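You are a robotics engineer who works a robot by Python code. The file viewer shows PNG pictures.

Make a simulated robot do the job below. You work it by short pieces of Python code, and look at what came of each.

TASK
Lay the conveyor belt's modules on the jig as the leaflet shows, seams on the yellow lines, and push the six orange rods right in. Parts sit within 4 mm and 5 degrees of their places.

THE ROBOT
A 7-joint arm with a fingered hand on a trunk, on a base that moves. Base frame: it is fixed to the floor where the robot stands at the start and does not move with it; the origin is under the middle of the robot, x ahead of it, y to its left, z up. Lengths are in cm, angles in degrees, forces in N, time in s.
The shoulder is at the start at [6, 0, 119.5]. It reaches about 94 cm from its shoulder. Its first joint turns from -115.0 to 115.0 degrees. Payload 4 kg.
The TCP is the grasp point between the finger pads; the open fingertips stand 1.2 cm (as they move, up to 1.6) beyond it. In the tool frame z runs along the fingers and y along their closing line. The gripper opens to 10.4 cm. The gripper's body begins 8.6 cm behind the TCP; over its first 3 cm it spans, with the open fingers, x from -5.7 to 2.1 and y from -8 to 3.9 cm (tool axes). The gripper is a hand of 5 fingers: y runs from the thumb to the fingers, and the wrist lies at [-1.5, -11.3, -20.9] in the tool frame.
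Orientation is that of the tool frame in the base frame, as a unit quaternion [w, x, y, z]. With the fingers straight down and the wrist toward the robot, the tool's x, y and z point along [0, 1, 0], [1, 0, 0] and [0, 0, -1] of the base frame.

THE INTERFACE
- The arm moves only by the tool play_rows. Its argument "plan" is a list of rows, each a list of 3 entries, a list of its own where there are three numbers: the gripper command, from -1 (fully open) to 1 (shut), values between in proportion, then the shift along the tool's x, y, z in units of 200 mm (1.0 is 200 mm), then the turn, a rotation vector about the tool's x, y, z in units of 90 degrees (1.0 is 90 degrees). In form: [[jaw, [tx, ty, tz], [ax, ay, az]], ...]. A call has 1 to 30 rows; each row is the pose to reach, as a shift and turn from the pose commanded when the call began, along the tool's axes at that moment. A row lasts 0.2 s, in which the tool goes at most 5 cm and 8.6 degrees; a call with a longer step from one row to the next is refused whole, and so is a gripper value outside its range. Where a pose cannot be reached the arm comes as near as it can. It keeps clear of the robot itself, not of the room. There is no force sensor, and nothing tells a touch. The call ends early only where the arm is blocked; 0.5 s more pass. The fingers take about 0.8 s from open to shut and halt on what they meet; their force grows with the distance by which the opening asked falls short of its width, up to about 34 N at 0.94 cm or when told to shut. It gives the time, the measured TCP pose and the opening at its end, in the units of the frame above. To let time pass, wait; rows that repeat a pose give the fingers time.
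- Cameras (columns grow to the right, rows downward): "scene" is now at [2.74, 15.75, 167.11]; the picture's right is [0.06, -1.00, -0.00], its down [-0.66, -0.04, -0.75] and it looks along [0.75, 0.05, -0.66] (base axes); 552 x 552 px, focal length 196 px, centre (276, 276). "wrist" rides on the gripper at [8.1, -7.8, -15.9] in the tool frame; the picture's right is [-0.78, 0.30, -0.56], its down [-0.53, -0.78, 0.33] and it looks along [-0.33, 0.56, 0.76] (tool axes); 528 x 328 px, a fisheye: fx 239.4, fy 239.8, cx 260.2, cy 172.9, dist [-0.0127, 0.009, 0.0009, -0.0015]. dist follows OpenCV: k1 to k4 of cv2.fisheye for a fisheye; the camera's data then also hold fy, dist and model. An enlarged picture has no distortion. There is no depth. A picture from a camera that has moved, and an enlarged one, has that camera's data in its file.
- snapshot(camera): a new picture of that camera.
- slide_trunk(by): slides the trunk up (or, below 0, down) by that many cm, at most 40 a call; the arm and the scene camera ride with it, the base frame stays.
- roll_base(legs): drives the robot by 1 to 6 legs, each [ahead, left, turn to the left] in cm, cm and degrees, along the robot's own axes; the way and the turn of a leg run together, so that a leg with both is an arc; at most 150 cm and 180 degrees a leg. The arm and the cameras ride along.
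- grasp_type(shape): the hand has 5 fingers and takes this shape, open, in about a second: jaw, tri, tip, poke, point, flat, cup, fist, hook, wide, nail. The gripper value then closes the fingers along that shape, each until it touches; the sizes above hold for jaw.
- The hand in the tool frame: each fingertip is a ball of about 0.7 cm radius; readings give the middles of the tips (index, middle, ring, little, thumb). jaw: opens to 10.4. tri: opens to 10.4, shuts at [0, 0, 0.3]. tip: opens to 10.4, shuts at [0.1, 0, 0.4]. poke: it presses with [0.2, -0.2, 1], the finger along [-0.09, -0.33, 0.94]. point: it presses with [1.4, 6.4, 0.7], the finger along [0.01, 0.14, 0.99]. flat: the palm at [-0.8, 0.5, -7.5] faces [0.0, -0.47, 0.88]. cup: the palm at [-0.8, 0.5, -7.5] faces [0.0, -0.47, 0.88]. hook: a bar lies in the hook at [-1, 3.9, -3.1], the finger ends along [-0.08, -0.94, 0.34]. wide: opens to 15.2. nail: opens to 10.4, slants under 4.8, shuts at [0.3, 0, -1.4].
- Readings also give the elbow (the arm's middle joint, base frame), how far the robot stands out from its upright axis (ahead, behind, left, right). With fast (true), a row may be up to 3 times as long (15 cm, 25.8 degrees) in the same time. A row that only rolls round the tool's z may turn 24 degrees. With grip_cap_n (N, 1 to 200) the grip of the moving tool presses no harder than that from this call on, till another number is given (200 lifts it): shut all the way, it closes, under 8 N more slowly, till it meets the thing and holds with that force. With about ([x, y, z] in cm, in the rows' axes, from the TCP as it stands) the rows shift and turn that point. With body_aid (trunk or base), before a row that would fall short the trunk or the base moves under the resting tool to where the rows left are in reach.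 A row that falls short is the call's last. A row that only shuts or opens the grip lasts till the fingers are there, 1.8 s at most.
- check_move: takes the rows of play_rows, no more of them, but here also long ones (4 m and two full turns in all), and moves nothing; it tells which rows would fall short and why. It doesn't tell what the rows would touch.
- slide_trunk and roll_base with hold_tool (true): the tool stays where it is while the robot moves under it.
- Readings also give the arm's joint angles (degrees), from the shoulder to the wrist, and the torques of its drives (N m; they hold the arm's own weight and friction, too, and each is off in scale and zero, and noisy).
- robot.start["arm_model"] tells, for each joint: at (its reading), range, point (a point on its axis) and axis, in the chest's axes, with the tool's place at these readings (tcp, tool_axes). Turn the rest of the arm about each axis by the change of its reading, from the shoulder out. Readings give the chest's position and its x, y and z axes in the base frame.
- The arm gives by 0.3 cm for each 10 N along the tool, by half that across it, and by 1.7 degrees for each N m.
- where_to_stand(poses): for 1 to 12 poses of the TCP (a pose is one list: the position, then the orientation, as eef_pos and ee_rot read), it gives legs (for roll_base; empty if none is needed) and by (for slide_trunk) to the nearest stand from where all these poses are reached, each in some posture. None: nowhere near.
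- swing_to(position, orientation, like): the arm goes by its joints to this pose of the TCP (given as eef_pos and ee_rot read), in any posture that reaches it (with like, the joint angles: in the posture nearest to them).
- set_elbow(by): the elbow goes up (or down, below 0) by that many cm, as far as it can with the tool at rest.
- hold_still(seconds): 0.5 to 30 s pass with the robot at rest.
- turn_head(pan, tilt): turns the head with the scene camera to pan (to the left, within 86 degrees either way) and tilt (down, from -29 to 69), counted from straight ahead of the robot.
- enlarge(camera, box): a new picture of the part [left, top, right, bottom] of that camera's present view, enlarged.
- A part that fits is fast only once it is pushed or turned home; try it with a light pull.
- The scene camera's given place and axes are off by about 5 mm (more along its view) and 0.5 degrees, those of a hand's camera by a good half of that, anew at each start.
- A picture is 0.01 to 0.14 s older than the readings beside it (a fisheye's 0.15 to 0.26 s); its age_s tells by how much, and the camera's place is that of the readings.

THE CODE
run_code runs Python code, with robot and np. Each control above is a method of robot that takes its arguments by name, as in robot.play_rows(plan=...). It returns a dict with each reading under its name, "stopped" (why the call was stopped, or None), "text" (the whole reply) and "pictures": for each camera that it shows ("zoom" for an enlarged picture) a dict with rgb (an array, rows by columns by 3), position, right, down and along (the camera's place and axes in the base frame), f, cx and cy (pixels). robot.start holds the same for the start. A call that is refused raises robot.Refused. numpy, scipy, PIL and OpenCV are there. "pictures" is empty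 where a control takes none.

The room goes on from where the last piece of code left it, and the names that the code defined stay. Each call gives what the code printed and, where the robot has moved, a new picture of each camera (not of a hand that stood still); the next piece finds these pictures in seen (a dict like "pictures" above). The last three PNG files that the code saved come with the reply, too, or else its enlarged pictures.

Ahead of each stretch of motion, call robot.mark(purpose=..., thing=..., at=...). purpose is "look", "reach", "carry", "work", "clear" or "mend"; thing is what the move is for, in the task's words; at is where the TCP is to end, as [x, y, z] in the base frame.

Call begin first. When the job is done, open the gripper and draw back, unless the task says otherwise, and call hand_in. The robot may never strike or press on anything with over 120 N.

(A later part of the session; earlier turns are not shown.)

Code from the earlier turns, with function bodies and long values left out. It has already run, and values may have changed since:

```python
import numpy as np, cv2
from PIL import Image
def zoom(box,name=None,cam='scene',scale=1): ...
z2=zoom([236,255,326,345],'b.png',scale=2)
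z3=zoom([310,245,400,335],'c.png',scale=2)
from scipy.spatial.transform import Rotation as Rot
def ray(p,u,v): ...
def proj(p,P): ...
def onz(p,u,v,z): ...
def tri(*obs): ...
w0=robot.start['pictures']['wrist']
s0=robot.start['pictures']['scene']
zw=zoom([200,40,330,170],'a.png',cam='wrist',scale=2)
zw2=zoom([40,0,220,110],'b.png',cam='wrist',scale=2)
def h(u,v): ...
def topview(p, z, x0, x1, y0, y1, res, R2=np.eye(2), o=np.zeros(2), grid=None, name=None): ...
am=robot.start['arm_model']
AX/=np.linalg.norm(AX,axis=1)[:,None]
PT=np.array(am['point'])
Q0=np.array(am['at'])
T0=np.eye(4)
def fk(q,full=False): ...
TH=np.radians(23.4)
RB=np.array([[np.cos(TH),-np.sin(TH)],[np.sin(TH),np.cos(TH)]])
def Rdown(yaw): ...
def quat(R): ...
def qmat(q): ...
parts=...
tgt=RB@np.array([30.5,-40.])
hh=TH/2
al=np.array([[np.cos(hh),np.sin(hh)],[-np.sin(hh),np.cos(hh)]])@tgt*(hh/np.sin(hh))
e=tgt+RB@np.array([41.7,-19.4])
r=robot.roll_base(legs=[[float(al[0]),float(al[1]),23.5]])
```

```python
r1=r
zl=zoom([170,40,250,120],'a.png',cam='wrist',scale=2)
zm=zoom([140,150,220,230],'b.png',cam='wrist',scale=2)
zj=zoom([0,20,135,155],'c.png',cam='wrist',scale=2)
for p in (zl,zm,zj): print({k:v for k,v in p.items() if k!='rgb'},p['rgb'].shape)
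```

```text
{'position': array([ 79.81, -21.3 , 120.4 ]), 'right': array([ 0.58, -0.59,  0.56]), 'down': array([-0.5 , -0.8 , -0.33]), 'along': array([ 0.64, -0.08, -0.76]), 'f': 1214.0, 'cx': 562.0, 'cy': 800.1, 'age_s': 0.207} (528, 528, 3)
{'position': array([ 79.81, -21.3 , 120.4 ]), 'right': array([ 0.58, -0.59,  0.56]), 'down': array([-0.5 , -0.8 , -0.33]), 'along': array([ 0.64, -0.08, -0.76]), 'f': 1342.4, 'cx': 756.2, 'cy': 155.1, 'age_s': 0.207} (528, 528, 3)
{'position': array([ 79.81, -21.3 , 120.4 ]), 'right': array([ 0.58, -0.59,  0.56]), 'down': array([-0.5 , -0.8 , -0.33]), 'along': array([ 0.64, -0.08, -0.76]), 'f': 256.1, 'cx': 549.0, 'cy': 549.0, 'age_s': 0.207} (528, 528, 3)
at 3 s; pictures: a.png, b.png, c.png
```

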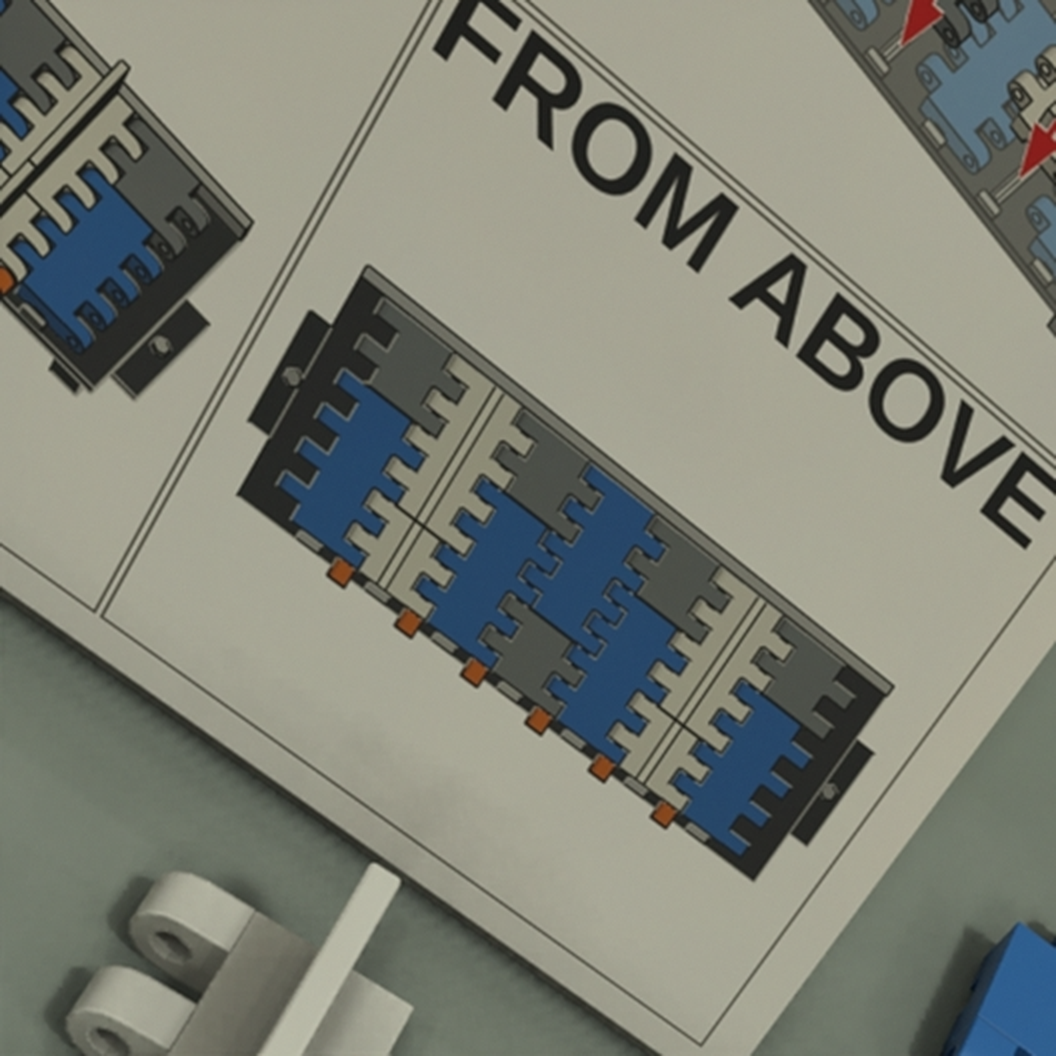

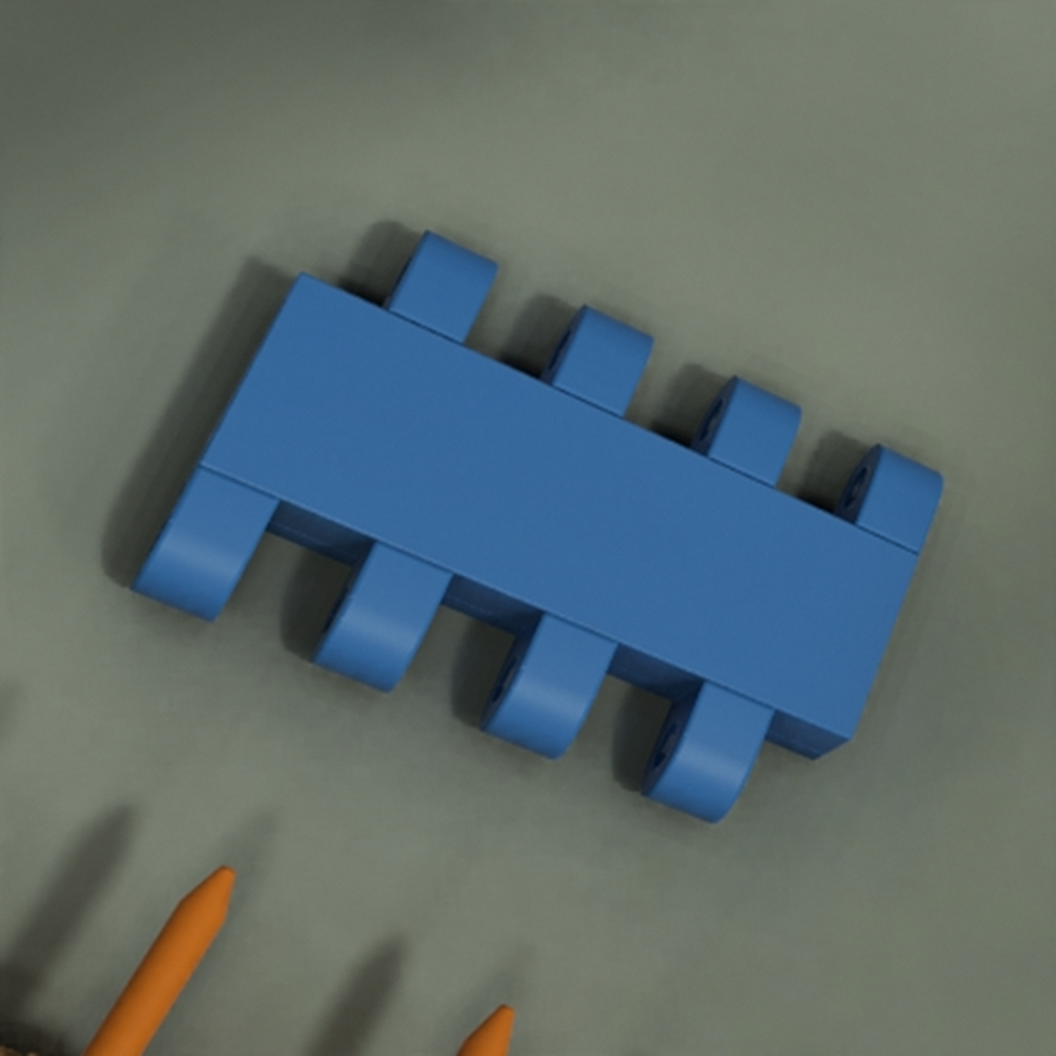

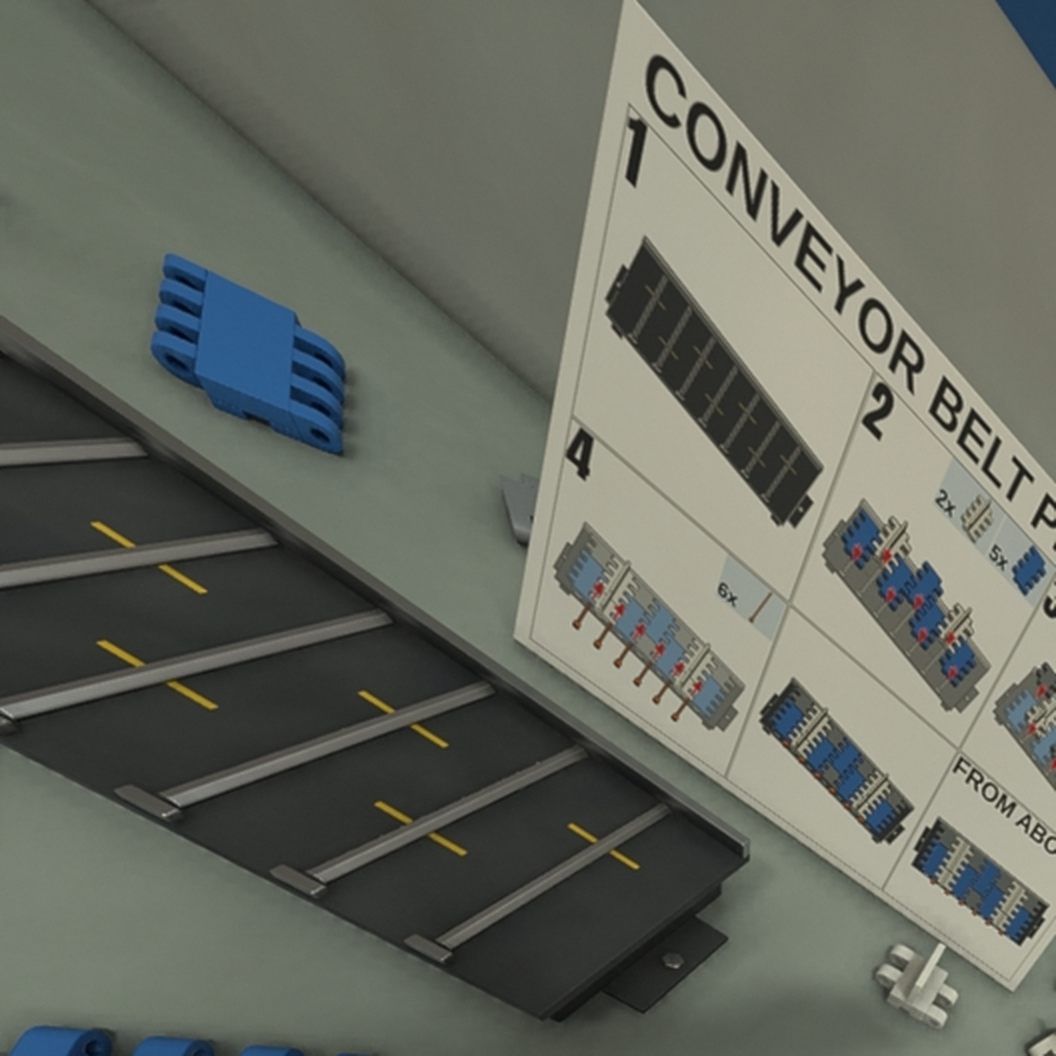

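```python
import time,pickle
def camdict(p): return {k:(np.array(v,float) if k in('position','right','down','along','dist') else v) for k,v in p.items() if k!='rgb'}
def unproj(p,uv):
    uv=np.asarray(uv,float)
    x=(uv[...,0]-p['cx'])/p['f'];y=(uv[...,1]-p['cy'])/p.get('fy',p['f'])
    if p.get('dist') is not None:
        td=np.hypot(x,y);k=p['dist'];th=td.copy()
        for _ in range(6):
            f=th*(1+k[0]*th**2+k[1]*th**4+k[2]*th**6+k[3]*th**8)-td
            th=th-f/(1+3*k[0]*th**2+5*k[1]*th**4+7*k[2]*th**6+9*k[3]*th**8)
        s=np.sin(th)/np.maximum(td,1e-9);return np.stack([x*s,y*s,np.cos(th)],-1)
    d=np.stack([x,y,np.ones_like(x)],-1);return d/np.linalg.norm(d,axis=-1,keepdims=True)
def hires(cam,box=None,S=6,T=None):
    """stitched 6x picture in the camera's own geometry"""
    rr=robot.snapshot(camera=cam);b=rr['pictures'][cam];p=camdict(b);H,W=b['rgb'].shape[:2]
    big=cv2.resize(b['rgb'],(W*S,H*S),interpolation=cv2.INTER_CUBIC)
    T=T or (66 if cam=='wrist' else 88)
    if box is None: box=[0,0,W,H]
    l,t,r_,bt=[int(round(v)) for v in box];l=max(l,0);t=max(t,0);r_=min(r_,W);bt=min(bt,H)
    nx=int(np.ceil((r_-l)/T));ny=int(np.ceil((bt-t)/T))
    xs=np.linspace(l,r_,nx+1).round().astype(int);ys=np.linspace(t,bt,ny+1).round().astype(int)
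    for i in range(nx):
        for j in range(ny):
            a,c,e,g=xs[i],ys[j],xs[i+1],ys[j+1]
            try: z=robot.enlarge(camera=cam,box=[float(max(a-2,0)),float(max(c-2,0)),float(min(e+2,W)),float(min(g+2,H))])['pictures']['zoom']
            except robot.Refused as ex: continue
            U,V=np.meshgrid((np.arange(a*S,e*S)+.5)/S,(np.arange(c*S,g*S)+.5)/S)
            d=unproj(p,np.stack([U,V],-1))
            u=z['f']*d[...,0]/d[...,2]+z['cx']-.5;v=z['f']*d[...,1]/d[...,2]+z['cy']-.5
            ok=(u>=0)&(v>=0)&(u<=z['rgb'].shape[1]-1)&(v<=z['rgb'].shape[0]-1)&(d[...,2]>0.05)
            im=cv2.remap(z['rgb'],u.astype(np.float32),v.astype(np.float32),cv2.INTER_CUBIC,borderMode=cv2.BORDER_REPLICATE)
            sub=big[c*S:g*S,a*S:e*S];sub[ok]=im[ok]
    q=dict(p);q['rgb']=big;q['cam']=cam
    for k in('f','fy'):
        if k in q:q[k]=q[k]*S
    q['cx']=p['cx']*S-.5;q['cy']=p['cy']*S-.5
    q['read']={k:v for k,v in rr.items() if k not in('pictures','text')}
    return q
t0=time.time()
W1=hires('wrist',[0,0,330,328]);print(time.time()-t0)
S1=hires('scene',[145,285,410,420]);print(time.time()-t0)
print(W1['read'].keys())
def look(p,P,span,n=1000,up=None,name=None):
    """virtual pinhole aimed at P, span cm wide"""
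    P=np.asarray(P,float);a=P-p['position'];D=np.linalg.norm(a);a=a/D
    up=np.array([RB[0,0],RB[1,0],1.0]) if up is None else np.asarray(up,float)
    rt=np.cross(a,up);rt/=np.linalg.norm(rt);dn=np.cross(a,rt)
    v={'position':p['position'],'right':rt,'down':dn,'along':a,'f':n*D/span,'cx':(n-1)/2,'cy':(n-1)/2}
    U,V=np.meshgrid(np.arange(n),np.arange(n))
    X=p['position']+a+((U-v['cx'])/v['f'])[...,None]*rt+((V-v['cy'])/v['f'])[...,None]*dn
    uv=proj(p,X).astype(np.float32)
    v['rgb']=cv2.remap(p['rgb'],uv[...,0],uv[...,1],cv2.INTER_CUBIC)
    if name: Image.fromarray(v['rgb']).save(name)
    return v
v1=look(W1,[85,5,84],22,name='a.png')
v2=look(S1,[80,20,84],44,n=1200,name='b.png')
v3=look(W1,[100.5,-6,82],12,name='c.png')
```

```text
29.503660678863525
36.77580189704895
dict_keys(['stopped', 'taken'])
at 3 s; pictures: a.png, b.png, c.png
```

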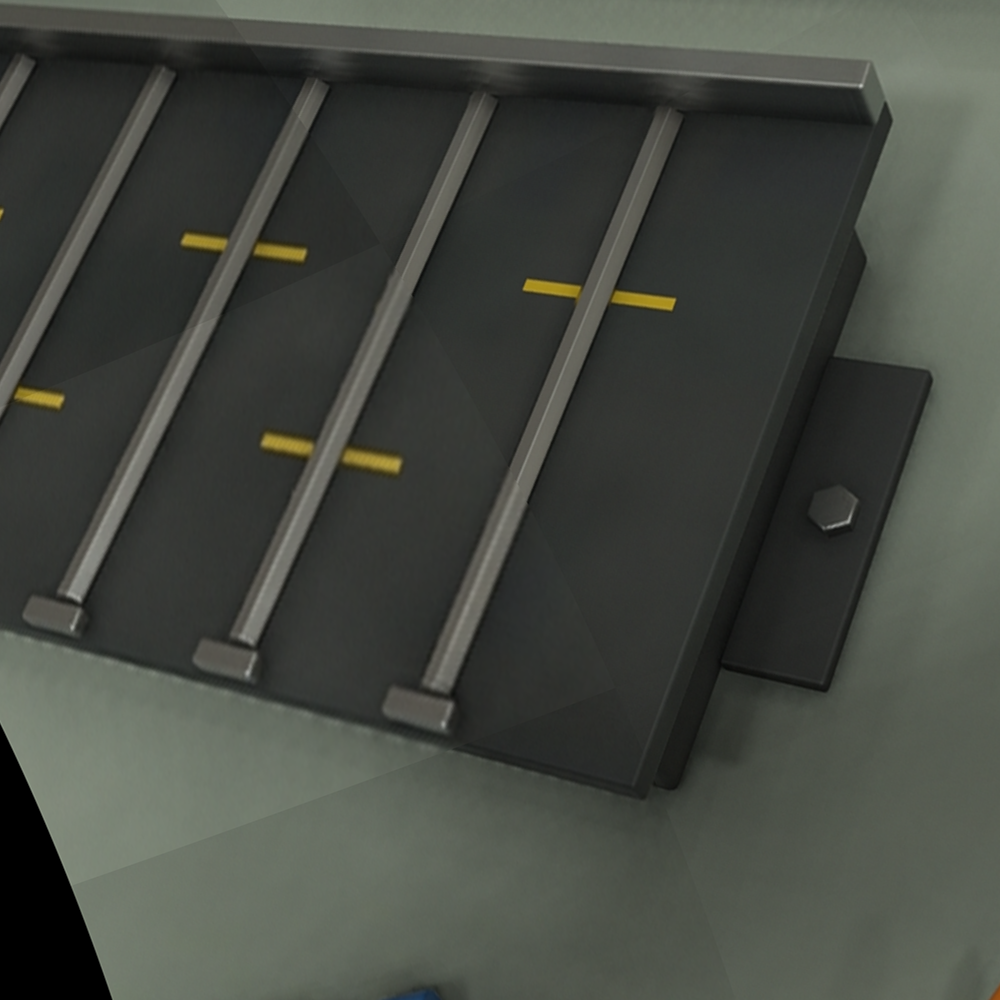

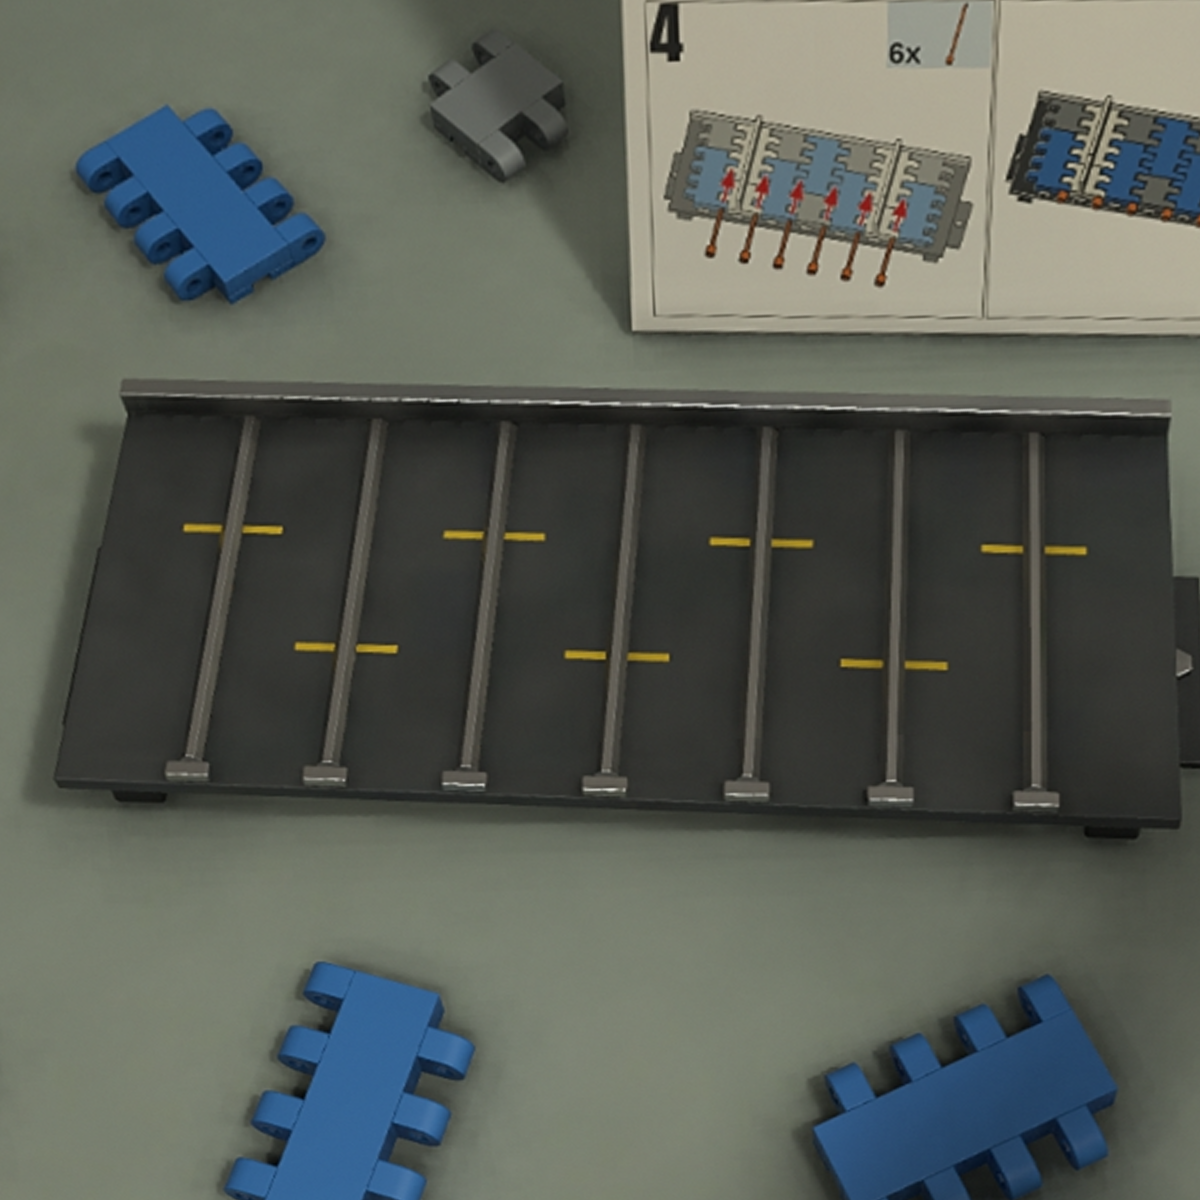

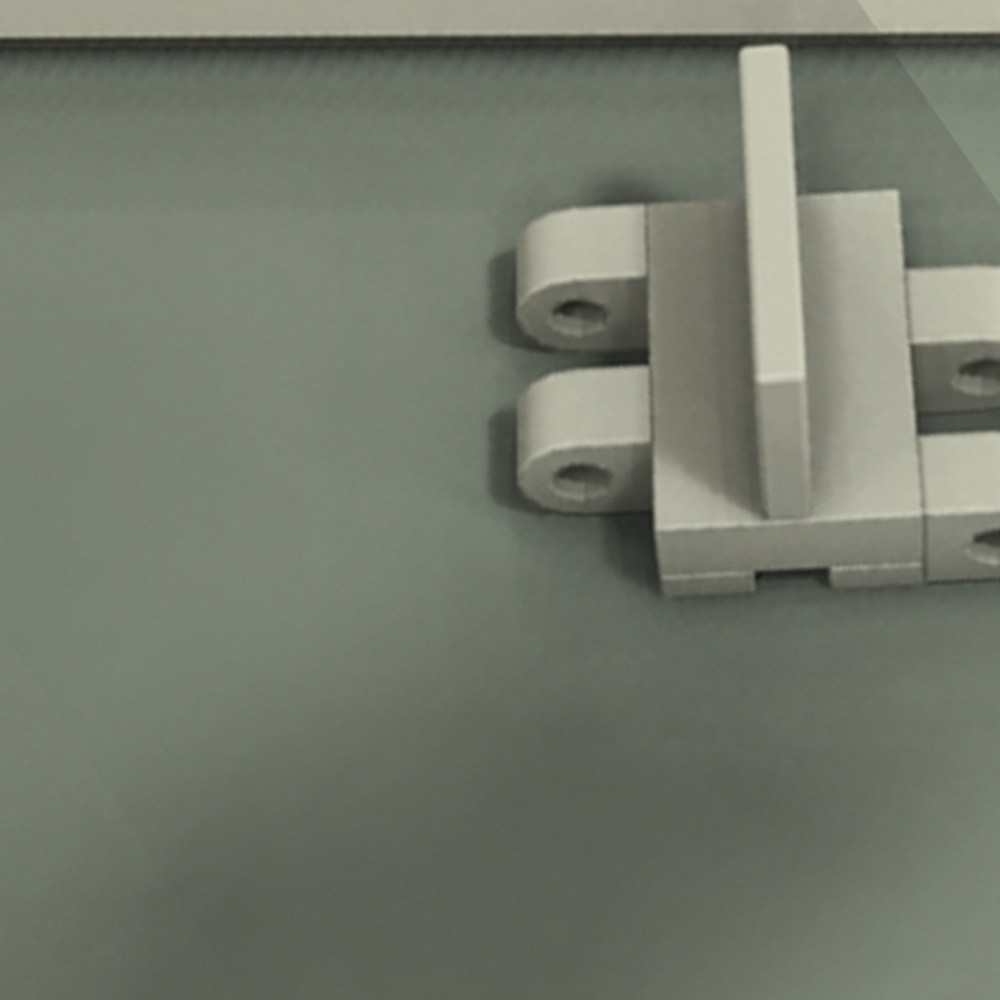

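```python
from scipy.optimize import least_squares
def cdir(p,u,v):
    o,d=ray(p,u,v);return np.array([d@p['right'],d@p['down'],d@p['along']])
def axes(p):
    A=np.stack([p['right'],p['down'],p['along']],1);U,_,Vt=np.linalg.svd(A);return U@Vt
# yellow-line end points (middle of ends) seen in the views
def vdir(v,u,w,base): 
    o,d=ray(v,u,w);return axes(base).T@d
obs=[] # (cam, pose, name, dir in cam)
def add(cam,base,v,d,sc=1):
    for k,(u,w) in d.items(): obs.append((cam,base,k,vdir(v,u*sc,w*sc,base)))
add('scene',S1,v2,{'y1L':(184,527.5),'y1R':(282,530),'y2L':(295,647),'y2R':(397,650),'y3L':(444,535),'y3R':(544,537.5),'y4L':(565,654.5),'y4R':(669,658),'y5L':(710,541.5),'y5R':(812,544),'y6L':(841,663),'y6R':(947,666),'y7L':(982,548.5),'y7R':(1086,551)})
add('wrist',W1,v1,{'y7L':(525,285),'y7R':(675,304),'y6L':(262,440),'y6R':(401,466),'y5L':(182,239),'y5R':(306,255),'y4R':(63,401)})
add('scene',z2,z2,{'y1L':(149,536),'y1R':(229,516),'y2L':(284,584),'y2R':(363,565),'y3L':(355,482),'y3R':(431,464),'y4L':(490,529),'y4R':(566,510),'y5L':(552,431),'y5R':(624,414),'y6L':(688,477),'y6R':(761,459),'y7L':(740,383),'y7R':(809,366)},.5)
add('wrist',zw2,zw2,{'y1L':(490,439),'y1R':(570,485),'y2L':(569,536),'y2R':(643,576),'y3L':(685,554),'y3R':(746,589),'y4L':(750,636),'y4R':(807,668),'y5L':(835,643),'y5R':(883,671),'y6L':(891,714),'y6R':(935,738),'y7L':(954,712),'y7R':(993,734)},.5)
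add('scene',z3,z3,{'tip1':(208,624),'tip2':(276,604),'tip6':(537,529),'flightL':(291,234),'flightR':(466,243),'sflightL':(747,525),'sflightR':(851,548)},.5)
add('wrist',zw,zw,{'tip1':(274,249),'tip2':(374,297),'tip6':(709,461),'flightL':(688,16),'flightR':(846,180),'sflightL':(905,603),'sflightR':(978,696)},.5)
add('wrist',zm,zm,{'tip1':(229,869),'tip2':(506,1007)},.5)
names=sorted({o[2] for o in obs if o[2][0]!='y'})
def jigpt(k,x):
    i=int(k[1]);P,sp,hw=x[4:7]
    a=sp/2 if i%2 else -sp/2
    b=(4-i)*P+(hw if k[2]=='L' else -hw)
    c,s=np.cos(x[3]),np.sin(x[3]);return np.array([x[0]+c*a-s*b,x[1]+s*a+c*b,x[2]])
def res(x):
    out=[]
    for cam,b,k,d in obs:
        e=x[7:13] if cam=='scene' else x[13:19]
        A=axes(b);o=b['position']+A@e[:3];A=A@Rot.from_rotvec(e[3:]).as_matrix()
        X=jigpt(k,x) if k[0]=='y' else x[19+3*names.index(k):22+3*names.index(k)]
        q=A.T@(X-o);q/=np.linalg.norm(q);out+=list((q-d)/0.001)
    out+=list(x[7:10]/.5)+list(x[10:13]/np.radians(.5))+list(x[13:16]/.3)+list(x[16:19]/np.radians(.3))
    return np.array(out)
x0=np.r_[80,20,84,TH,5,5,1.9,np.zeros(12),np.tile([90,-20,85.],len(names))]
s=least_squares(res,x0);x=s.x
print(x[:3],np.degrees(x[3]),x[4:7]);print(x[7:10],np.degrees(x[10:13]),x[13:16],np.degrees(x[16:19]));print(dict(zip(names,x[19:].reshape(-1,3).round(2).tolist())));print(np.sqrt(np.mean(s.fun**2)))
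```

```text
[87.75 15.21 96.81] 21.939931014503816 [4.5  4.44 1.69]
[ 9.16  1.78 -0.4 ] [ 7.97 -1.71  1.14] [-0.86 -2.63  0.02] [4.67 5.36 8.82]
{'flightL': [120.06, -22.85, 97.97], 'flightR': [120.46, -33.04, 97.06], 'sflightL': [103.5, -43.4, 90.19], 'sflightR': [102.32, -48.76, 89.36], 'tip1': [92.66, -14.88, 90.91], 'tip2': [93.17, -18.15, 91.78], 'tip6': [103.59, -32.26, 89.9]}
7.860686577216647
at 3 s; pictures: none, as the robot has not moved
```

```python
obs=obs[:-2]
s=least_squares(res,x0);x=s.x
print(x[:3],np.degrees(x[3]),x[4:7]);print(x[7:10],np.degrees(x[10:13]),x[13:16],np.degrees(x[16:19]));print(dict(zip(names,x[19:].reshape(-1,3).round(2).tolist())));print(np.sqrt(np.mean(s.fun**2)))
print(np.sqrt(np.diag(np.linalg.inv(s.jac.T@s.jac)))[:19])
for o,f in zip(obs,s.fun[:-12].reshape(-1,3)): print(o[0],o[2],f,end='; ')
```

```text
[81.61 18.91 84.7 ] 23.587413122970062 [4.97 4.97 1.88]
[ 0.42 -0.25  0.09] [ 0.5   0.23 -0.18] [-0.06 -0.03  0.03] [-0.39 -0.14  0.18]
{'flightL': [113.02, -18.19, 84.57], 'flightR': [113.37, -28.16, 84.24], 'sflightL': [91.14, -37.06, 84.32], 'sflightR': [90.19, -41.93, 83.99], 'tip1': [83.79, -9.97, 83.13], 'tip2': [85.41, -13.46, 83.06], 'tip6': [91.79, -27.44, 82.78]}
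0.29575112928570607
[0.18 0.19 0.34 0.   0.01 0.03 0.01 0.32 0.33 0.29 0.   0.   0.   0.25 0.26 0.25 0.   0.   0.  ]
scene y1L [-0.15  0.22 -0.1 ]; scene y1R [-0.14  0.23 -0.1 ]; scene y2L [ 0.04 -0.18  0.07]; scene y2R [-0.11 -0.16  0.04]; scene y3L [ 0.01 -0.06  0.02]; scene y3R [ 0.07 -0.03  0.02]; scene y4L [ 0.02  0.07 -0.02]; scene y4R [-0.04 -0.06  0.02]; scene y5L [ 0.02  0.06 -0.02]; scene y5R [ 0.13  0.11 -0.03]; scene y6L [-0.01  0.03 -0.01]; scene y6R [ 0.05  0.11 -0.04]; scene y7L [-0.06  0.05 -0.01]; scene y7R [ 0.14  0.12 -0.05]; wrist y7L [ 0.37 -0.36  0.19]; wrist y7R [-0.   -0.36 -0.16]; wrist y6L [0.45 0.14 0.72]; wrist y6R [-0.13 -0.56 -0.42]; wrist y5L [0.14 0.34 0.46]; wrist y5R [-0.31  0.02 -0.38]; wrist y4R [-0.42  0.47 -0.37]; scene y1L [ 0.32 -0.09  0.06]; scene y1R [-0.05 -0.27  0.02]; scene y2L [-0.03  0.41 -0.06]; scene y2R [ 0.16 -0.51  0.07]; scene y3L [ 0.21  0.27 -0.01]; scene y3R [ 0.01 -0.35  0.03]; scene y4L [ 0.24  0.28 -0.03]; scene y4R [ 0.17 -0.25  0.02]; scene y5L [-0.    0.38 -0.03]; scene y5R [ 0.07 -0.3   0.02]; scene y6L [-0.07 -0.05  0.01]; scene y6R [-0.31 -0.61  0.09]; scene y7L [-0.05  0.17 -0.  ]; scene y7R [-0.03 -0.17  0.01]; wrist y1L [ 0.19 -0.29 -0.14]; wrist y1R [-0.11  0.38  0.34]; wrist y2L [ 0.05 -0.29 -0.27]; wrist y2R [-0.07  0.4   0.35]; wrist y3L [ 0.02 -0.3  -0.32]; wrist y3R [-0.18  0.35  0.24]; wrist y4L [-0.11 -0.06 -0.14]; wrist y4R [ 0.11 -0.36 -0.25]; wrist y5L [ 0.17 -0.74 -0.59]; wrist y5R [ 0.3  -0.48 -0.28]; wrist y6L [-1.01 -0.06 -0.54]; wrist y6R [0.19 0.6  0.54]; wrist y7L [0.04 0.26 0.22]; wrist y7R [-0.12  1.22  0.91]; scene tip1 [-0.08  0.11  0.01]; scene tip2 [-0.02  0.02  0.  ]; scene tip6 [ 0.02 -0.01 -0.01]; scene flightL [-0.47  0.31  0.16]; scene flightR [ 0.02 -0.01 -0.01]; scene sflightL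 [-0.15  0.03  0.07]; scene sflightR [ 0.17 -0.01 -0.09]; wrist tip1 [ 0.07 -0.02 -0.  ]; wrist tip2 [ 0.01 -0.   -0.  ]; wrist tip6 [-0.01 -0.    0.  ]; wrist flightL [ 0.36  0.03 -0.03]; wrist flightR [-0.02 -0.    0.  ]; wrist sflightL [ 0.08  0.04 -0.01]; wrist sflightR [-0.09 -0.06  0.01];
at 3 s; pictures: none, as the robot has not moved
```

```python
CAL={'scene':x[7:13].copy(),'wrist':x[13:19].copy()}
def corr(p,cam=None,e=None):
    e=CAL[cam or p['cam']] if e is None else e
    A=axes(p);q=dict(p);q['position']=np.array(p['position'])+A@e[:3];A=A@Rot.from_rotvec(e[3:]).as_matrix()
    q['right'],q['down'],q['along']=A[:,0],A[:,1],A[:,2];return q
zmc=corr(zm,'wrist')
pts={'c1':(302,272),'c2':(919,551),'c3':(851,739),'c4':(200,464),'k1a':(279,499),'k2a':(373,542),'k2b':(454,575),'k3a':(541,612),'k3b':(617,644),'k4a':(704,680),'k4b':(775,709),'m1a':(387,309),'m1b':(464,343),'m2a':(551,383),'m2b':(625,416),'m3a':(708,454),'m3b':(777,486),'m4a':(856,524)}
PP={k:onz(zmc,u/2,v/2,81.4) for k,(u,v) in pts.items()}
c=(PP['c1']+PP['c2']+PP['c3']+PP['c4'])/4;u=(PP['c2']-PP['c1']+PP['c3']-PP['c4']);u/=np.linalg.norm(u);w=np.cross([0,0,1],u)
print(c,np.degrees(np.arctan2(u[1],u[0])))
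for k,P in PP.items(): print(k,np.array([(P-c)@u,(P-c)@w]),end='; ')
W1c=corr(W1);S1c=corr(S1)
print()
# white short H
o={'tl':(648,205),'tr':(898,190),'br':(921,513),'bl':(655,526)}
def vray(v,base,u,w):
    d=axes(corr(base))@vdir(v,u,w,base);return corr(base)['position'],d
def vz(v,base,u,w,z):
    o,d=vray(v,base,u,w);return o+d*(z-o[2])/d[2]
PH={k:vz(v3,W1,*uv,81.4) for k,uv in o.items()}
c=sum(PH.values())/4;u=PH['tl']+PH['tr']-PH['bl']-PH['br'];u/=np.linalg.norm(u);w=np.cross([0,0,1],u)
print(c,np.degrees(np.arctan2(u[1],u[0])))
for k,P in PH.items(): print(k,np.array([(P-c)@u,(P-c)@w]),end='; ')
hl=-(PH['bl']-c)@u
print()
for k,uv in {'botL':(663,596),'botR':(923,583),'grTL':(755,572),'grBL':(755,591),'grTR':(830,568),'flTL':(757,378),'flTR':(805,375),'flBL':(764,517),'holeR':(1000,546)}.items():
    o_,d=vray(v3,W1,*uv);t=((c-u*hl-o_)@u)/(d@u);P=o_+t*d;print(k,np.array([(P-c)@w,P[2]]),end='; ')
print()
for k,uv in {'holeL':(552,479),'holeR':(613,481),'holeT':(582,463),'holeB':(582,499),'tip':(518,480),'ktop':(650,442),'kbot':(600,513)}.items():
    o_,d=vray(v3,W1,*uv);t=((c-u*(hl-1.3)-o_)@u)/(d@u);P=o_+t*d;print(k,np.array([(P-c)@w,P[2]]),end='; ')
topview(S1c,81.4,45,115,-80,35,0.09,R2=RB,grid=10,name='a.png');
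```

```text
[ 95.56 -18.94  81.4 ] -60.04697675178572
c1 [-4.95  1.59]; c2 [4.95 1.62]; c3 [ 4.96 -1.62]; c4 [-4.96 -1.59]; k1a [-3.85 -1.62]; k2a [-2.48 -1.67]; k2b [-1.3  -1.65]; k3a [ 0.01 -1.66]; k3b [ 1.19 -1.66]; k4a [ 2.56 -1.66]; k4b [ 3.71 -1.65]; m1a [-3.71  1.62]; m1b [-2.55  1.63]; m2a [-1.19  1.63]; m2b [-0.02  1.64]; m3a [1.34 1.63]; m3b [2.49 1.62]; m4a [3.86 1.59]; 
[103.94  -8.06  81.4 ] 28.197034509571964
tl [2.42 1.58]; tr [ 2.44 -1.58]; br [-2.43 -1.59]; bl [-2.43  1.59]; 
botL [ 1.59 79.79]; botR [-1.61 79.81]; grTL [ 0.43 80.25]; grBL [ 0.45 79.81]; grTR [-0.48 80.26]; flTL [ 0.26 84.4 ]; flTR [-0.29 84.41]; flBL [ 0.28 81.48]; holeR [-2.54 80.58]; 
holeL [ 2.9  80.57]; holeR [ 2.14 80.46]; holeT [ 2.5 80.9]; holeB [ 2.56 80.09]; tip [ 3.32 80.59]; ktop [ 1.63 81.28]; kbot [ 2.36 79.74];
at 3 s; pictures: a.png
```

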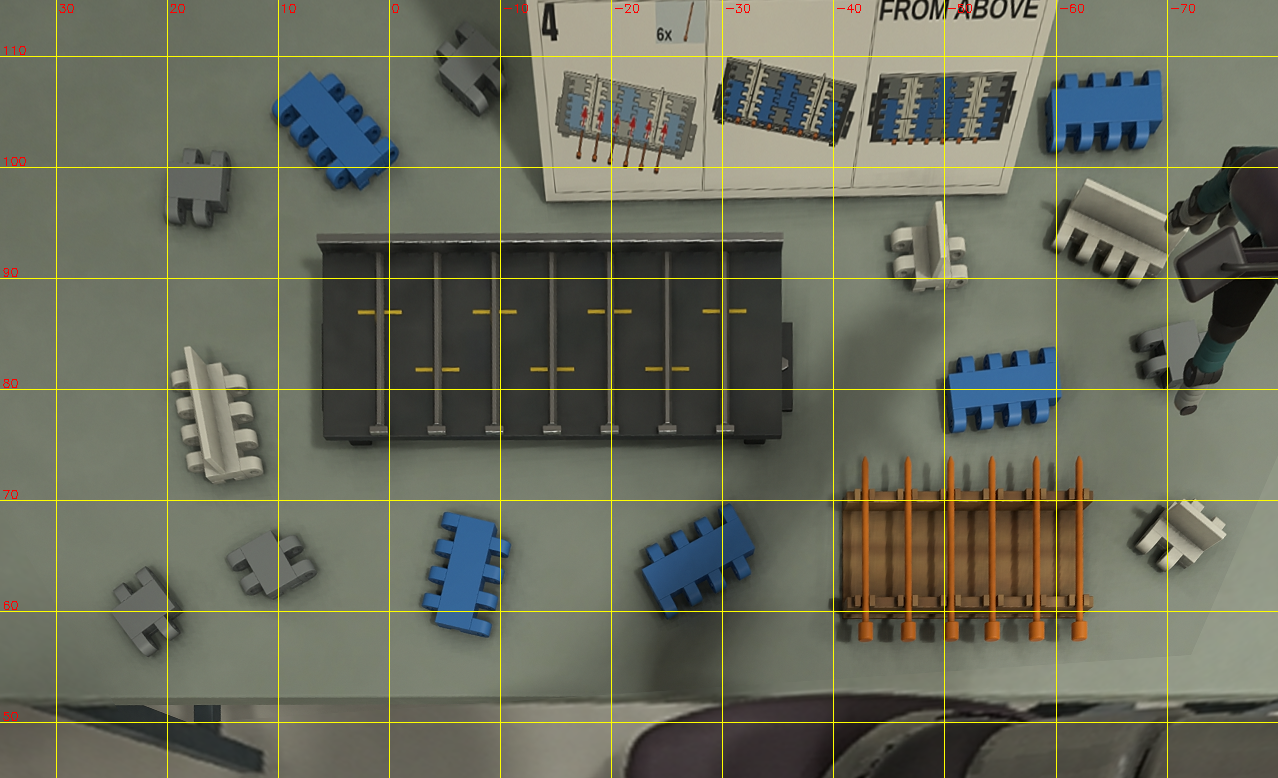

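```python
from scipy.ndimage import map_coordinates,gaussian_filter
MD=dict(bw=1.6,T=1.6,kh=0.575,P=2.5,fh=3.0,ft=0.25,hr=0.39)
def mspec(kind):
    n=4 if kind[1]=='L' else 2
    hl=n*1.25-0.05
    ks=[(s*(hl-MD['kh']-2.5*i),s) for s in(1,-1) for i in range(n)]
    return hl,ks,kind[0]=='w'
def minside(kind,X):
    hl,ks,fl=mspec(kind);u,w,z=X[...,0],X[...,1],X[...,2];T=MD['T'];R=T/2
    m=(abs(u)<hl)&(abs(w)<MD['bw'])&(z>0)&(z<T)
    us=u*np.sign(w);ph=(hl-us)%2.5;aw=abs(w)
    m|=(abs(u)<hl)&(ph<2*MD['kh'])&(((aw<MD['P'])&(z>0)&(z<T))|((aw-MD['P'])**2+(z-R)**2<R*R))
    if fl: m|=(abs(u)<hl)&(aw<MD['ft'])&(z>0)&(z<T+MD['fh'])
    return m
def medges(kind,c,step=0.12,bottom=False):
    hl,ks,fl=mspec(kind);T=MD['T'];R=T/2;bw=MD['bw'];kh=MD['kh'];Pp=MD['P'];P=[];D=[]
    def seg(a,b,m=0.08):
        a=np.array(a,float);b=np.array(b,float);L=np.linalg.norm(b-a);d=(b-a)/L
        n=max(int((L-2*m)/step),1)
        for t in np.linspace(m,L-m,n): P.append(a+d*t);D.append(d)
    for s in(1,-1):
        seg((s*hl,-bw,T),(s*hl,bw,T))
        seg((s*hl,-s*bw,0),(s*hl,-s*bw,T))
        if bottom: seg((s*hl,-bw,0),(s*hl,-.45,0));seg((s*hl,.45,0),(s*hl,bw,0))
        if fl:
            H=T+MD['fh'];f=MD['ft']
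            seg((-hl,s*f,H),(hl,s*f,H));seg((s*hl,-f,H),(s*hl,f,H))
            for q in(1,-1): seg((s*hl,q*f,T),(s*hl,q*f,H))
    for uc,s in ks:
        a=uc-s*kh;b=max(s*a-1.35,-hl)*s
        seg((a,s*bw,T),(b,s*bw,T))
        for q in(1,-1):
            ue=uc+q*kh;seg((ue,s*bw,T),(ue,s*Pp,T))
            for an in np.arange(0.05,np.pi*0.8,step/R):
                # silhouette or crease of the knuckle's side
                n=np.array([0,s*np.sin(an),np.cos(an)]);p=np.array([ue,s*Pp,R])+R*n
                P.append(p);D.append(np.array([0,s*np.cos(an),-np.sin(an)]))
        v=np.array([c[1]-s*Pp,c[2]-R]);dd=np.linalg.norm(v);a0=np.arctan2(v[1],v[0]);da=np.arccos(R/dd)
        for an in(a0+da,a0-da):
            if s*np.cos(an)>0.1: 
                y,z=s*Pp+R*.99*np.cos(an),R+R*.99*np.sin(an);seg((uc-kh,y,z),(uc+kh,y,z))
    return np.array(P),np.array(D)
def visible(P,c,ins,tmax=9):
    d=c-P;d/=np.linalg.norm(d,axis=1)[:,None]
    ts=np.r_[np.arange(0.06,1,0.06),np.arange(1,tmax,0.15)]
    return ~ins(P[:,None]+d[:,None]*ts[None,:,None]).any(1)
def Tm(x):
    T=np.eye(4);T[:3,3]=x[:3];T[:3,:3]=Rot.from_euler('ZYX',[x[3],x[4] if len(x)>4 else 0,x[5] if len(x)>5 else 0],degrees=True).as_matrix();return T
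def xT(T): return np.r_[T[:3,3],Rot.from_matrix(T[:3,:3]).as_euler('ZYX',degrees=True)]
def app(T,P): return np.asarray(P)@T[:3,:3].T+T[:3,3]
def smooth(p):
    if 'sm' not in p: p['sm']=cv2.GaussianBlur(p['rgb'],(0,0),1.0).astype(np.float32)
    return p['sm']
def search(p,Pw,Dw,rng,minG=1.5):
    """edge search along normals; rng in px"""
    uv=proj(p,Pw);t=proj(p,Pw+0.02*Dw)-uv;tl=np.linalg.norm(t,axis=1);t/=np.maximum(tl,1e-9)[:,None];n=np.stack([-t[:,1],t[:,0]],1)
    ss=np.arange(-rng-1,rng+1.01,0.5);im=smooth(p);acc=0
    for o in(-1.5,0,1.5):
        X=(uv[:,None]+n[:,None]*ss[None,:,None]+t[:,None]*o).astype(np.float32)
        acc=acc+cv2.remap(im,X[...,0],X[...,1],cv2.INTER_LINEAR,borderMode=cv2.BORDER_REPLICATE)
    acc/=3
    g=np.linalg.norm(acc[:,2:]-acc[:,:-2],axis=2);s2=ss[1:-1]
    pk=np.zeros_like(g,bool);pk[:,1:-1]=(g[:,1:-1]>=g[:,:-2])&(g[:,1:-1]>g[:,2:])
    sc=np.sqrt(g)*pk*np.exp(-0.5*(s2/(rng*0.7))**2)
    k=np.clip(sc.argmax(1),1,len(s2)-2);i=np.arange(len(k));a,b,c=g[i,k-1],g[i,k],g[i,k+1]
    off=s2[k]+0.5*np.clip(0.5*(a-c)/np.minimum(a-2*b+c,-1e-6),-.5,.5)
    H,W=im.shape[:2]
    ok=(b>minG)&(sc.max(1)>0)&(uv[:,0]>5)&(uv[:,1]>5)&(uv[:,0]<W-5)&(uv[:,1]<H-5)
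    return uv+n*off[:,None],n,ok,b
def modpts(kind,p,T,occ=None,**kw):
    c=app(np.linalg.inv(T),p['position']);P,D=medges(kind,c,**kw);v=visible(P,c,lambda X:minside(kind,X));P,D=P[v],D[v]
    if occ is not None:
        v=occ(p,app(T,P));P,D=P[v],D[v]
    return P,D
def fit(views,ptsfun,x0,free=(0,1,3),rngs=(0.5,0.3,0.15,0.08,0.05),verbose=False,prior=None):
    """rngs in cm. x=[x,y,z,yaw,pitch,roll]"""
    x=np.zeros(6);x[:len(x0)]=x0;free=list(free)
    for rg in rngs:
        M=[]
        for p in views:
            T=Tm(x);P,D=ptsfun(p,T);ppc=p['f']/np.linalg.norm(p['position']-x[:3])
            if len(P)==0: continue
            q,n,ok,g=search(p,app(T,P),D@T[:3,:3].T,max(rg*ppc,2.0));M.append((p,P[ok],q[ok],n[ok],max(rg*ppc/4,0.7),len(P),ppc))
        def f(y):
            xx=x.copy();xx[free]=y;T=Tm(xx)
            r=np.concatenate([((proj(p,app(T,P))-q)*n).sum(1)/s for p,P,q,n,s,_,_ in M])
            return r
        s=least_squares(f,x[free],loss='cauchy',x_scale=[1 if i<3 else 10 for i in free]);x[free]=s.x
    T=Tm(x);st=[]
    for p,P,q,n,s_,N,ppc in M:
        r=((proj(p,app(T,P))-q)*n).sum(1);st.append('%d/%d in, mad %.2fpx'%((abs(r)<1.5).sum(),N,np.median(abs(r))))
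    fit.M=M
    return x,st
def overlay(p,Pw,center,span,n=700,name=None,col=(255,0,0),extra=()):
    v=look(p,center,span,n);im=np.ascontiguousarray(v['rgb'])
    for Q,cc in [(Pw,col)]+list(extra):
        if len(Q):
            for u,w in proj(v,Q): cv2.circle(im,(int(round(u*8)),int(round(w*8))),6,cc,-1,cv2.LINE_AA,3)
    if name: Image.fromarray(im).save(name)
    return im
def B(n,l): return RB@np.array([n,l],float)
def toB(P): return np.r_[RB.T@np.asarray(P)[:2],P[2:]]
ZT=79.8
init={'A':('bL',63.4,-7,-12),'B':('bL',64.6,-27.7,-63),'C':('bL',80,-55.2,-83.4),'D':('bL',105.3,-64.5,-87),'E':('bL',103.5,5.1,37),'F':('wL',77.2,16.1,10),'G':('wL',93.3,-64.6,62),'H':('wS',92.1,-48.7,4.8),'I':('wS',66.7,-70.9,48),'J':('gS',60,22,-60),'K':('gS',64.3,10.6,32),'L':('gS',98.3,17.3,85),'M':('gS',109,-7,-48),'N':('gS',83.5,-70.6,-80)}
MOD={};ims=[]
for k,(kind,n,l,a) in init.items():
    best=None
    for da in(-6,0,6):
        x_,st=fit([S1c],lambda p,T:modpts(kind,p,T),[*B(n,l),ZT,a+23.4+da],rngs=(0.7,0.5,0.3,0.2,0.15))
        sc=int(st[0].split('/')[0])
        if best is None or sc>best[0]: best=(sc,x_,st)
    _,x_,st=best;MOD[k]=(kind,x_);print(k,kind,toB(x_[:3]),round(x_[3]-23.4,1),st)
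    T=Tm(x_);ims.append(overlay(S1c,app(T,modpts(kind,S1c,T)[0]),x_[:3]+[0,0,1],13,300))
ims.append(ims[0]*0)
Image.fromarray(np.vstack([np.hstack(ims[i*5:i*5+5]) for i in range(3)])).save('a.png')
```

```text
A bL [63.53 -6.79 79.8 ] -13.4 ['459/462 in, mad 0.25px']
B bL [ 64.77 -27.82  79.8 ] -61.6 ['444/466 in, mad 0.22px']
C bL [ 80.35 -55.44  79.8 ] -83.6 ['466/466 in, mad 0.17px']
D bL [105.62 -64.61  79.8 ] -87.9 ['457/462 in, mad 0.15px']
E bL [103.79   5.1   79.8 ] 40.5 ['442/450 in, mad 0.21px']
F wL [77.25 15.81 79.8 ] 10.5 ['631/684 in, mad 0.44px']
G wL [ 93.26 -64.47  79.8 ] 63.7 ['331/544 in, mad 0.67px']
H wS [ 92.28 -48.78  79.8 ] 5.0 ['353/395 in, mad 0.24px']
I wS [ 66.82 -71.07  79.8 ] 49.2 ['276/371 in, mad 0.51px']
J gS [60.22 22.21 79.8 ] -53.0 ['249/256 in, mad 0.27px']
K gS [64.42 10.87 79.8 ] 29.5 ['253/268 in, mad 0.35px']
L gS [98.71 17.56 79.8 ] 85.7 ['247/258 in, mad 0.29px']
M gS [109.49  -7.26  79.8 ] -43.7 ['259/268 in, mad 0.14px']
N gS [ 83.28 -70.56  79.8 ] -78.3 ['153/268 in, mad 0.51px']
at 3 s; pictures: a.png
```

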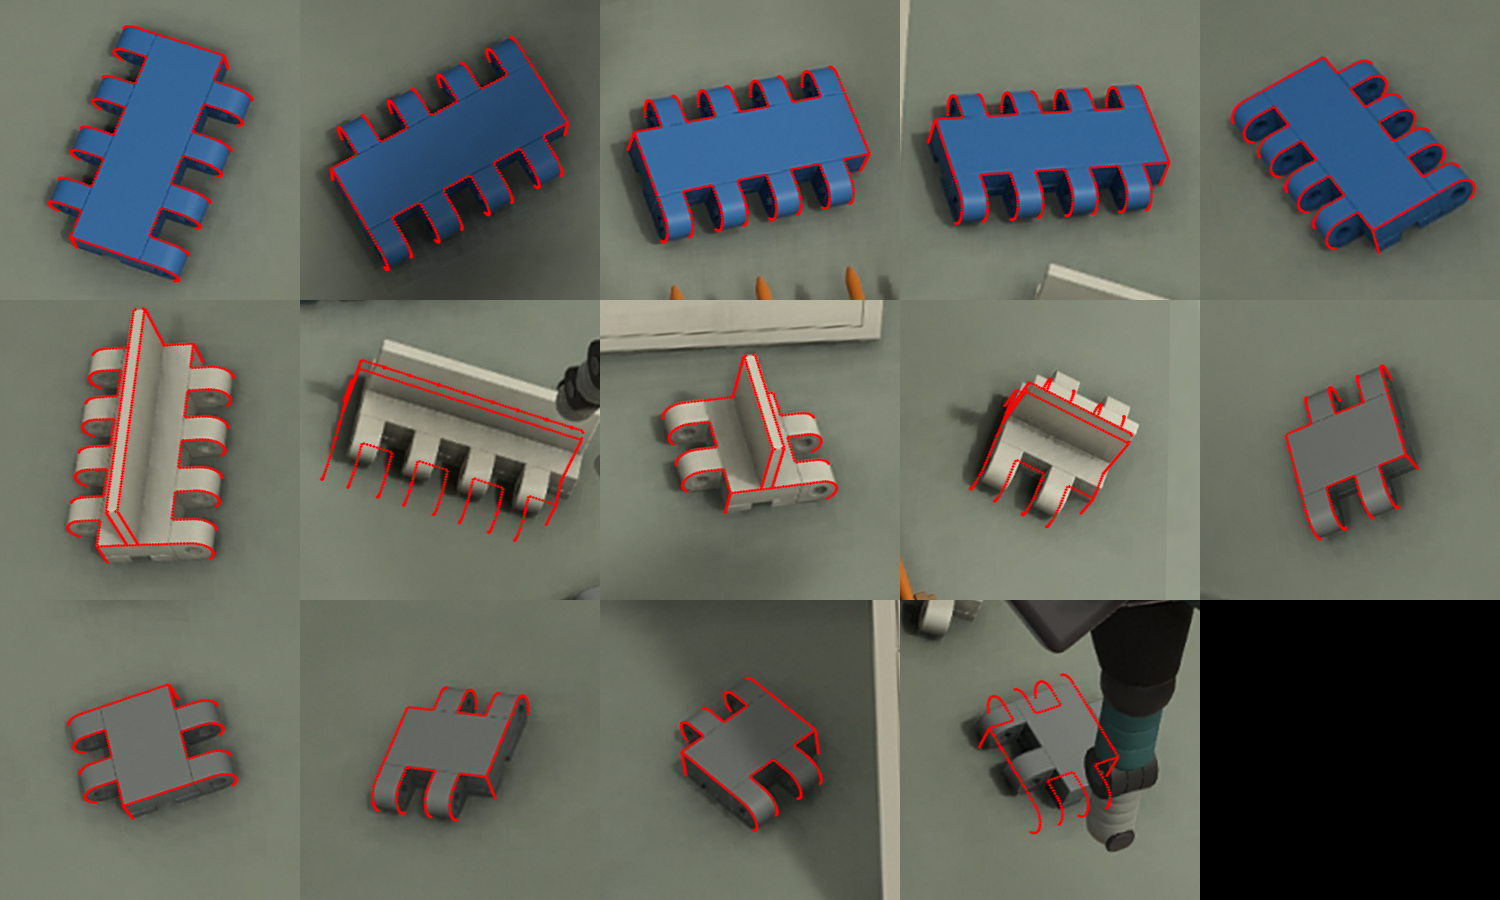

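```python
def multifit(views,kind,x0,dxy=(0,),dyaw=(0,),free=(0,1,3),rngs=(0.5,0.3,0.15,0.08),**kw):
    best=None
    for dx in dxy:
      for dy in dxy:
        for da in dyaw:
            xx=np.zeros(6);xx[:len(x0)]=x0;xx[0]+=dx;xx[1]+=dy;xx[3]+=da
            x_,st=fit(views,lambda p,T:modpts(kind,p,T,**kw),xx,free=free,rngs=rngs)
            sc=sum(int(s.split('/')[0])/max(1,int(s.split('/')[1].split()[0])) for s in st)
            if best is None or sc>best[0]: best=(sc,x_,st)
    return best[1],best[2]
ims=[]
for k,(n,l,a) in {'G':(94.2,-64.5,63),'I':(67.2,-71,50),'N':(83,-71,15),'C':(80.35,-55.44,-83.6),'D':(105.6,-64.6,-88),'H':(92.28,-48.8,5)}.items():
    kind=MOD[k][0]
    x_,st=multifit([W1c],kind,[*B(n,l),ZT,a+23.4],dxy=(-.5,.5),dyaw=(-5,5));MOD[k]=(kind,x_);print(k,toB(x_[:3]),round(x_[3]-23.4,1),st)
    T=Tm(x_);ims.append(overlay(W1c,app(T,modpts(kind,W1c,T)[0]),x_[:3]+[0,0,1],13,450))
Image.fromarray(np.vstack([np.hstack(ims[i*3:i*3+3]) for i in range(2)])).save('a.png')
XJ=np.r_[x[:3],np.degrees(x[3]),0,0];TJ=Tm(XJ);TJi=np.linalg.inv(TJ)
def vtri(*ob):
    A=np.zeros((3,3));b=np.zeros(3);rs=[]
    for v,base,u,w in ob:
        o,d=vray(v,base,u,w);M=np.eye(3)-np.outer(d,d);A+=M;b+=M@o;rs.append((o,M))
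    X=np.linalg.solve(A,b);return X,round(float(np.linalg.norm(rs[0][1]@(X-rs[0][0]))),2)
for k,(a,b) in {'fence FR top':((864,87),(1171,413)),'fence BR top':((871,61),(1171,401)),'fence FR bot':((876,124),(1168,437)),'plate FR':((638,790),(1180,819)),'stop7 TL':((391,685),(1015,790)),'stop7 TR':((455,699),(1058,792)),'stop7 FR':((446,720),(1058,803))}.items():
    X,e=vtri((v1,W1,*a),(v2,S1,*b));print(k,app(TJi,X),e)
vv=look(W1,app(TJ,[-7.3,-14,0]),6,name='b.png')
sl=zoom([255,255,355,330],'c.png',scale=2)
```

```text
G [ 94.69 -64.76  79.8 ] 64.1 ['274/456 in, mad 0.63px']
I [ 66.88 -71.53  79.8 ] 50.1 ['324/406 in, mad 0.53px']
N [ 83.32 -71.45  79.8 ] 13.1 ['246/256 in, mad 0.39px']
C [ 80.16 -55.33  79.8 ] -83.8 ['443/462 in, mad 0.50px']
D [105.47 -64.57  79.8 ] -87.9 ['448/458 in, mad 0.31px']
H [ 92.12 -48.16  79.8 ] 5.5 ['283/401 in, mad 0.60px']
fence FR top [  7.72 -19.85   1.26] 0.07
fence BR top [  8.26 -19.86   1.37] 0.01
fence FR bot [  7.57 -19.88   0.04] 0.0
plate FR [ -8.19 -19.84  -0.17] 0.07
stop7 TL [ -7.61 -14.18   0.57] 0.0
stop7 TR [ -7.54 -15.65   0.43] 0.01
stop7 FR [ -8.   -15.64   0.47] 0.01
at 3 s; pictures: a.png, b.png, c.png
```

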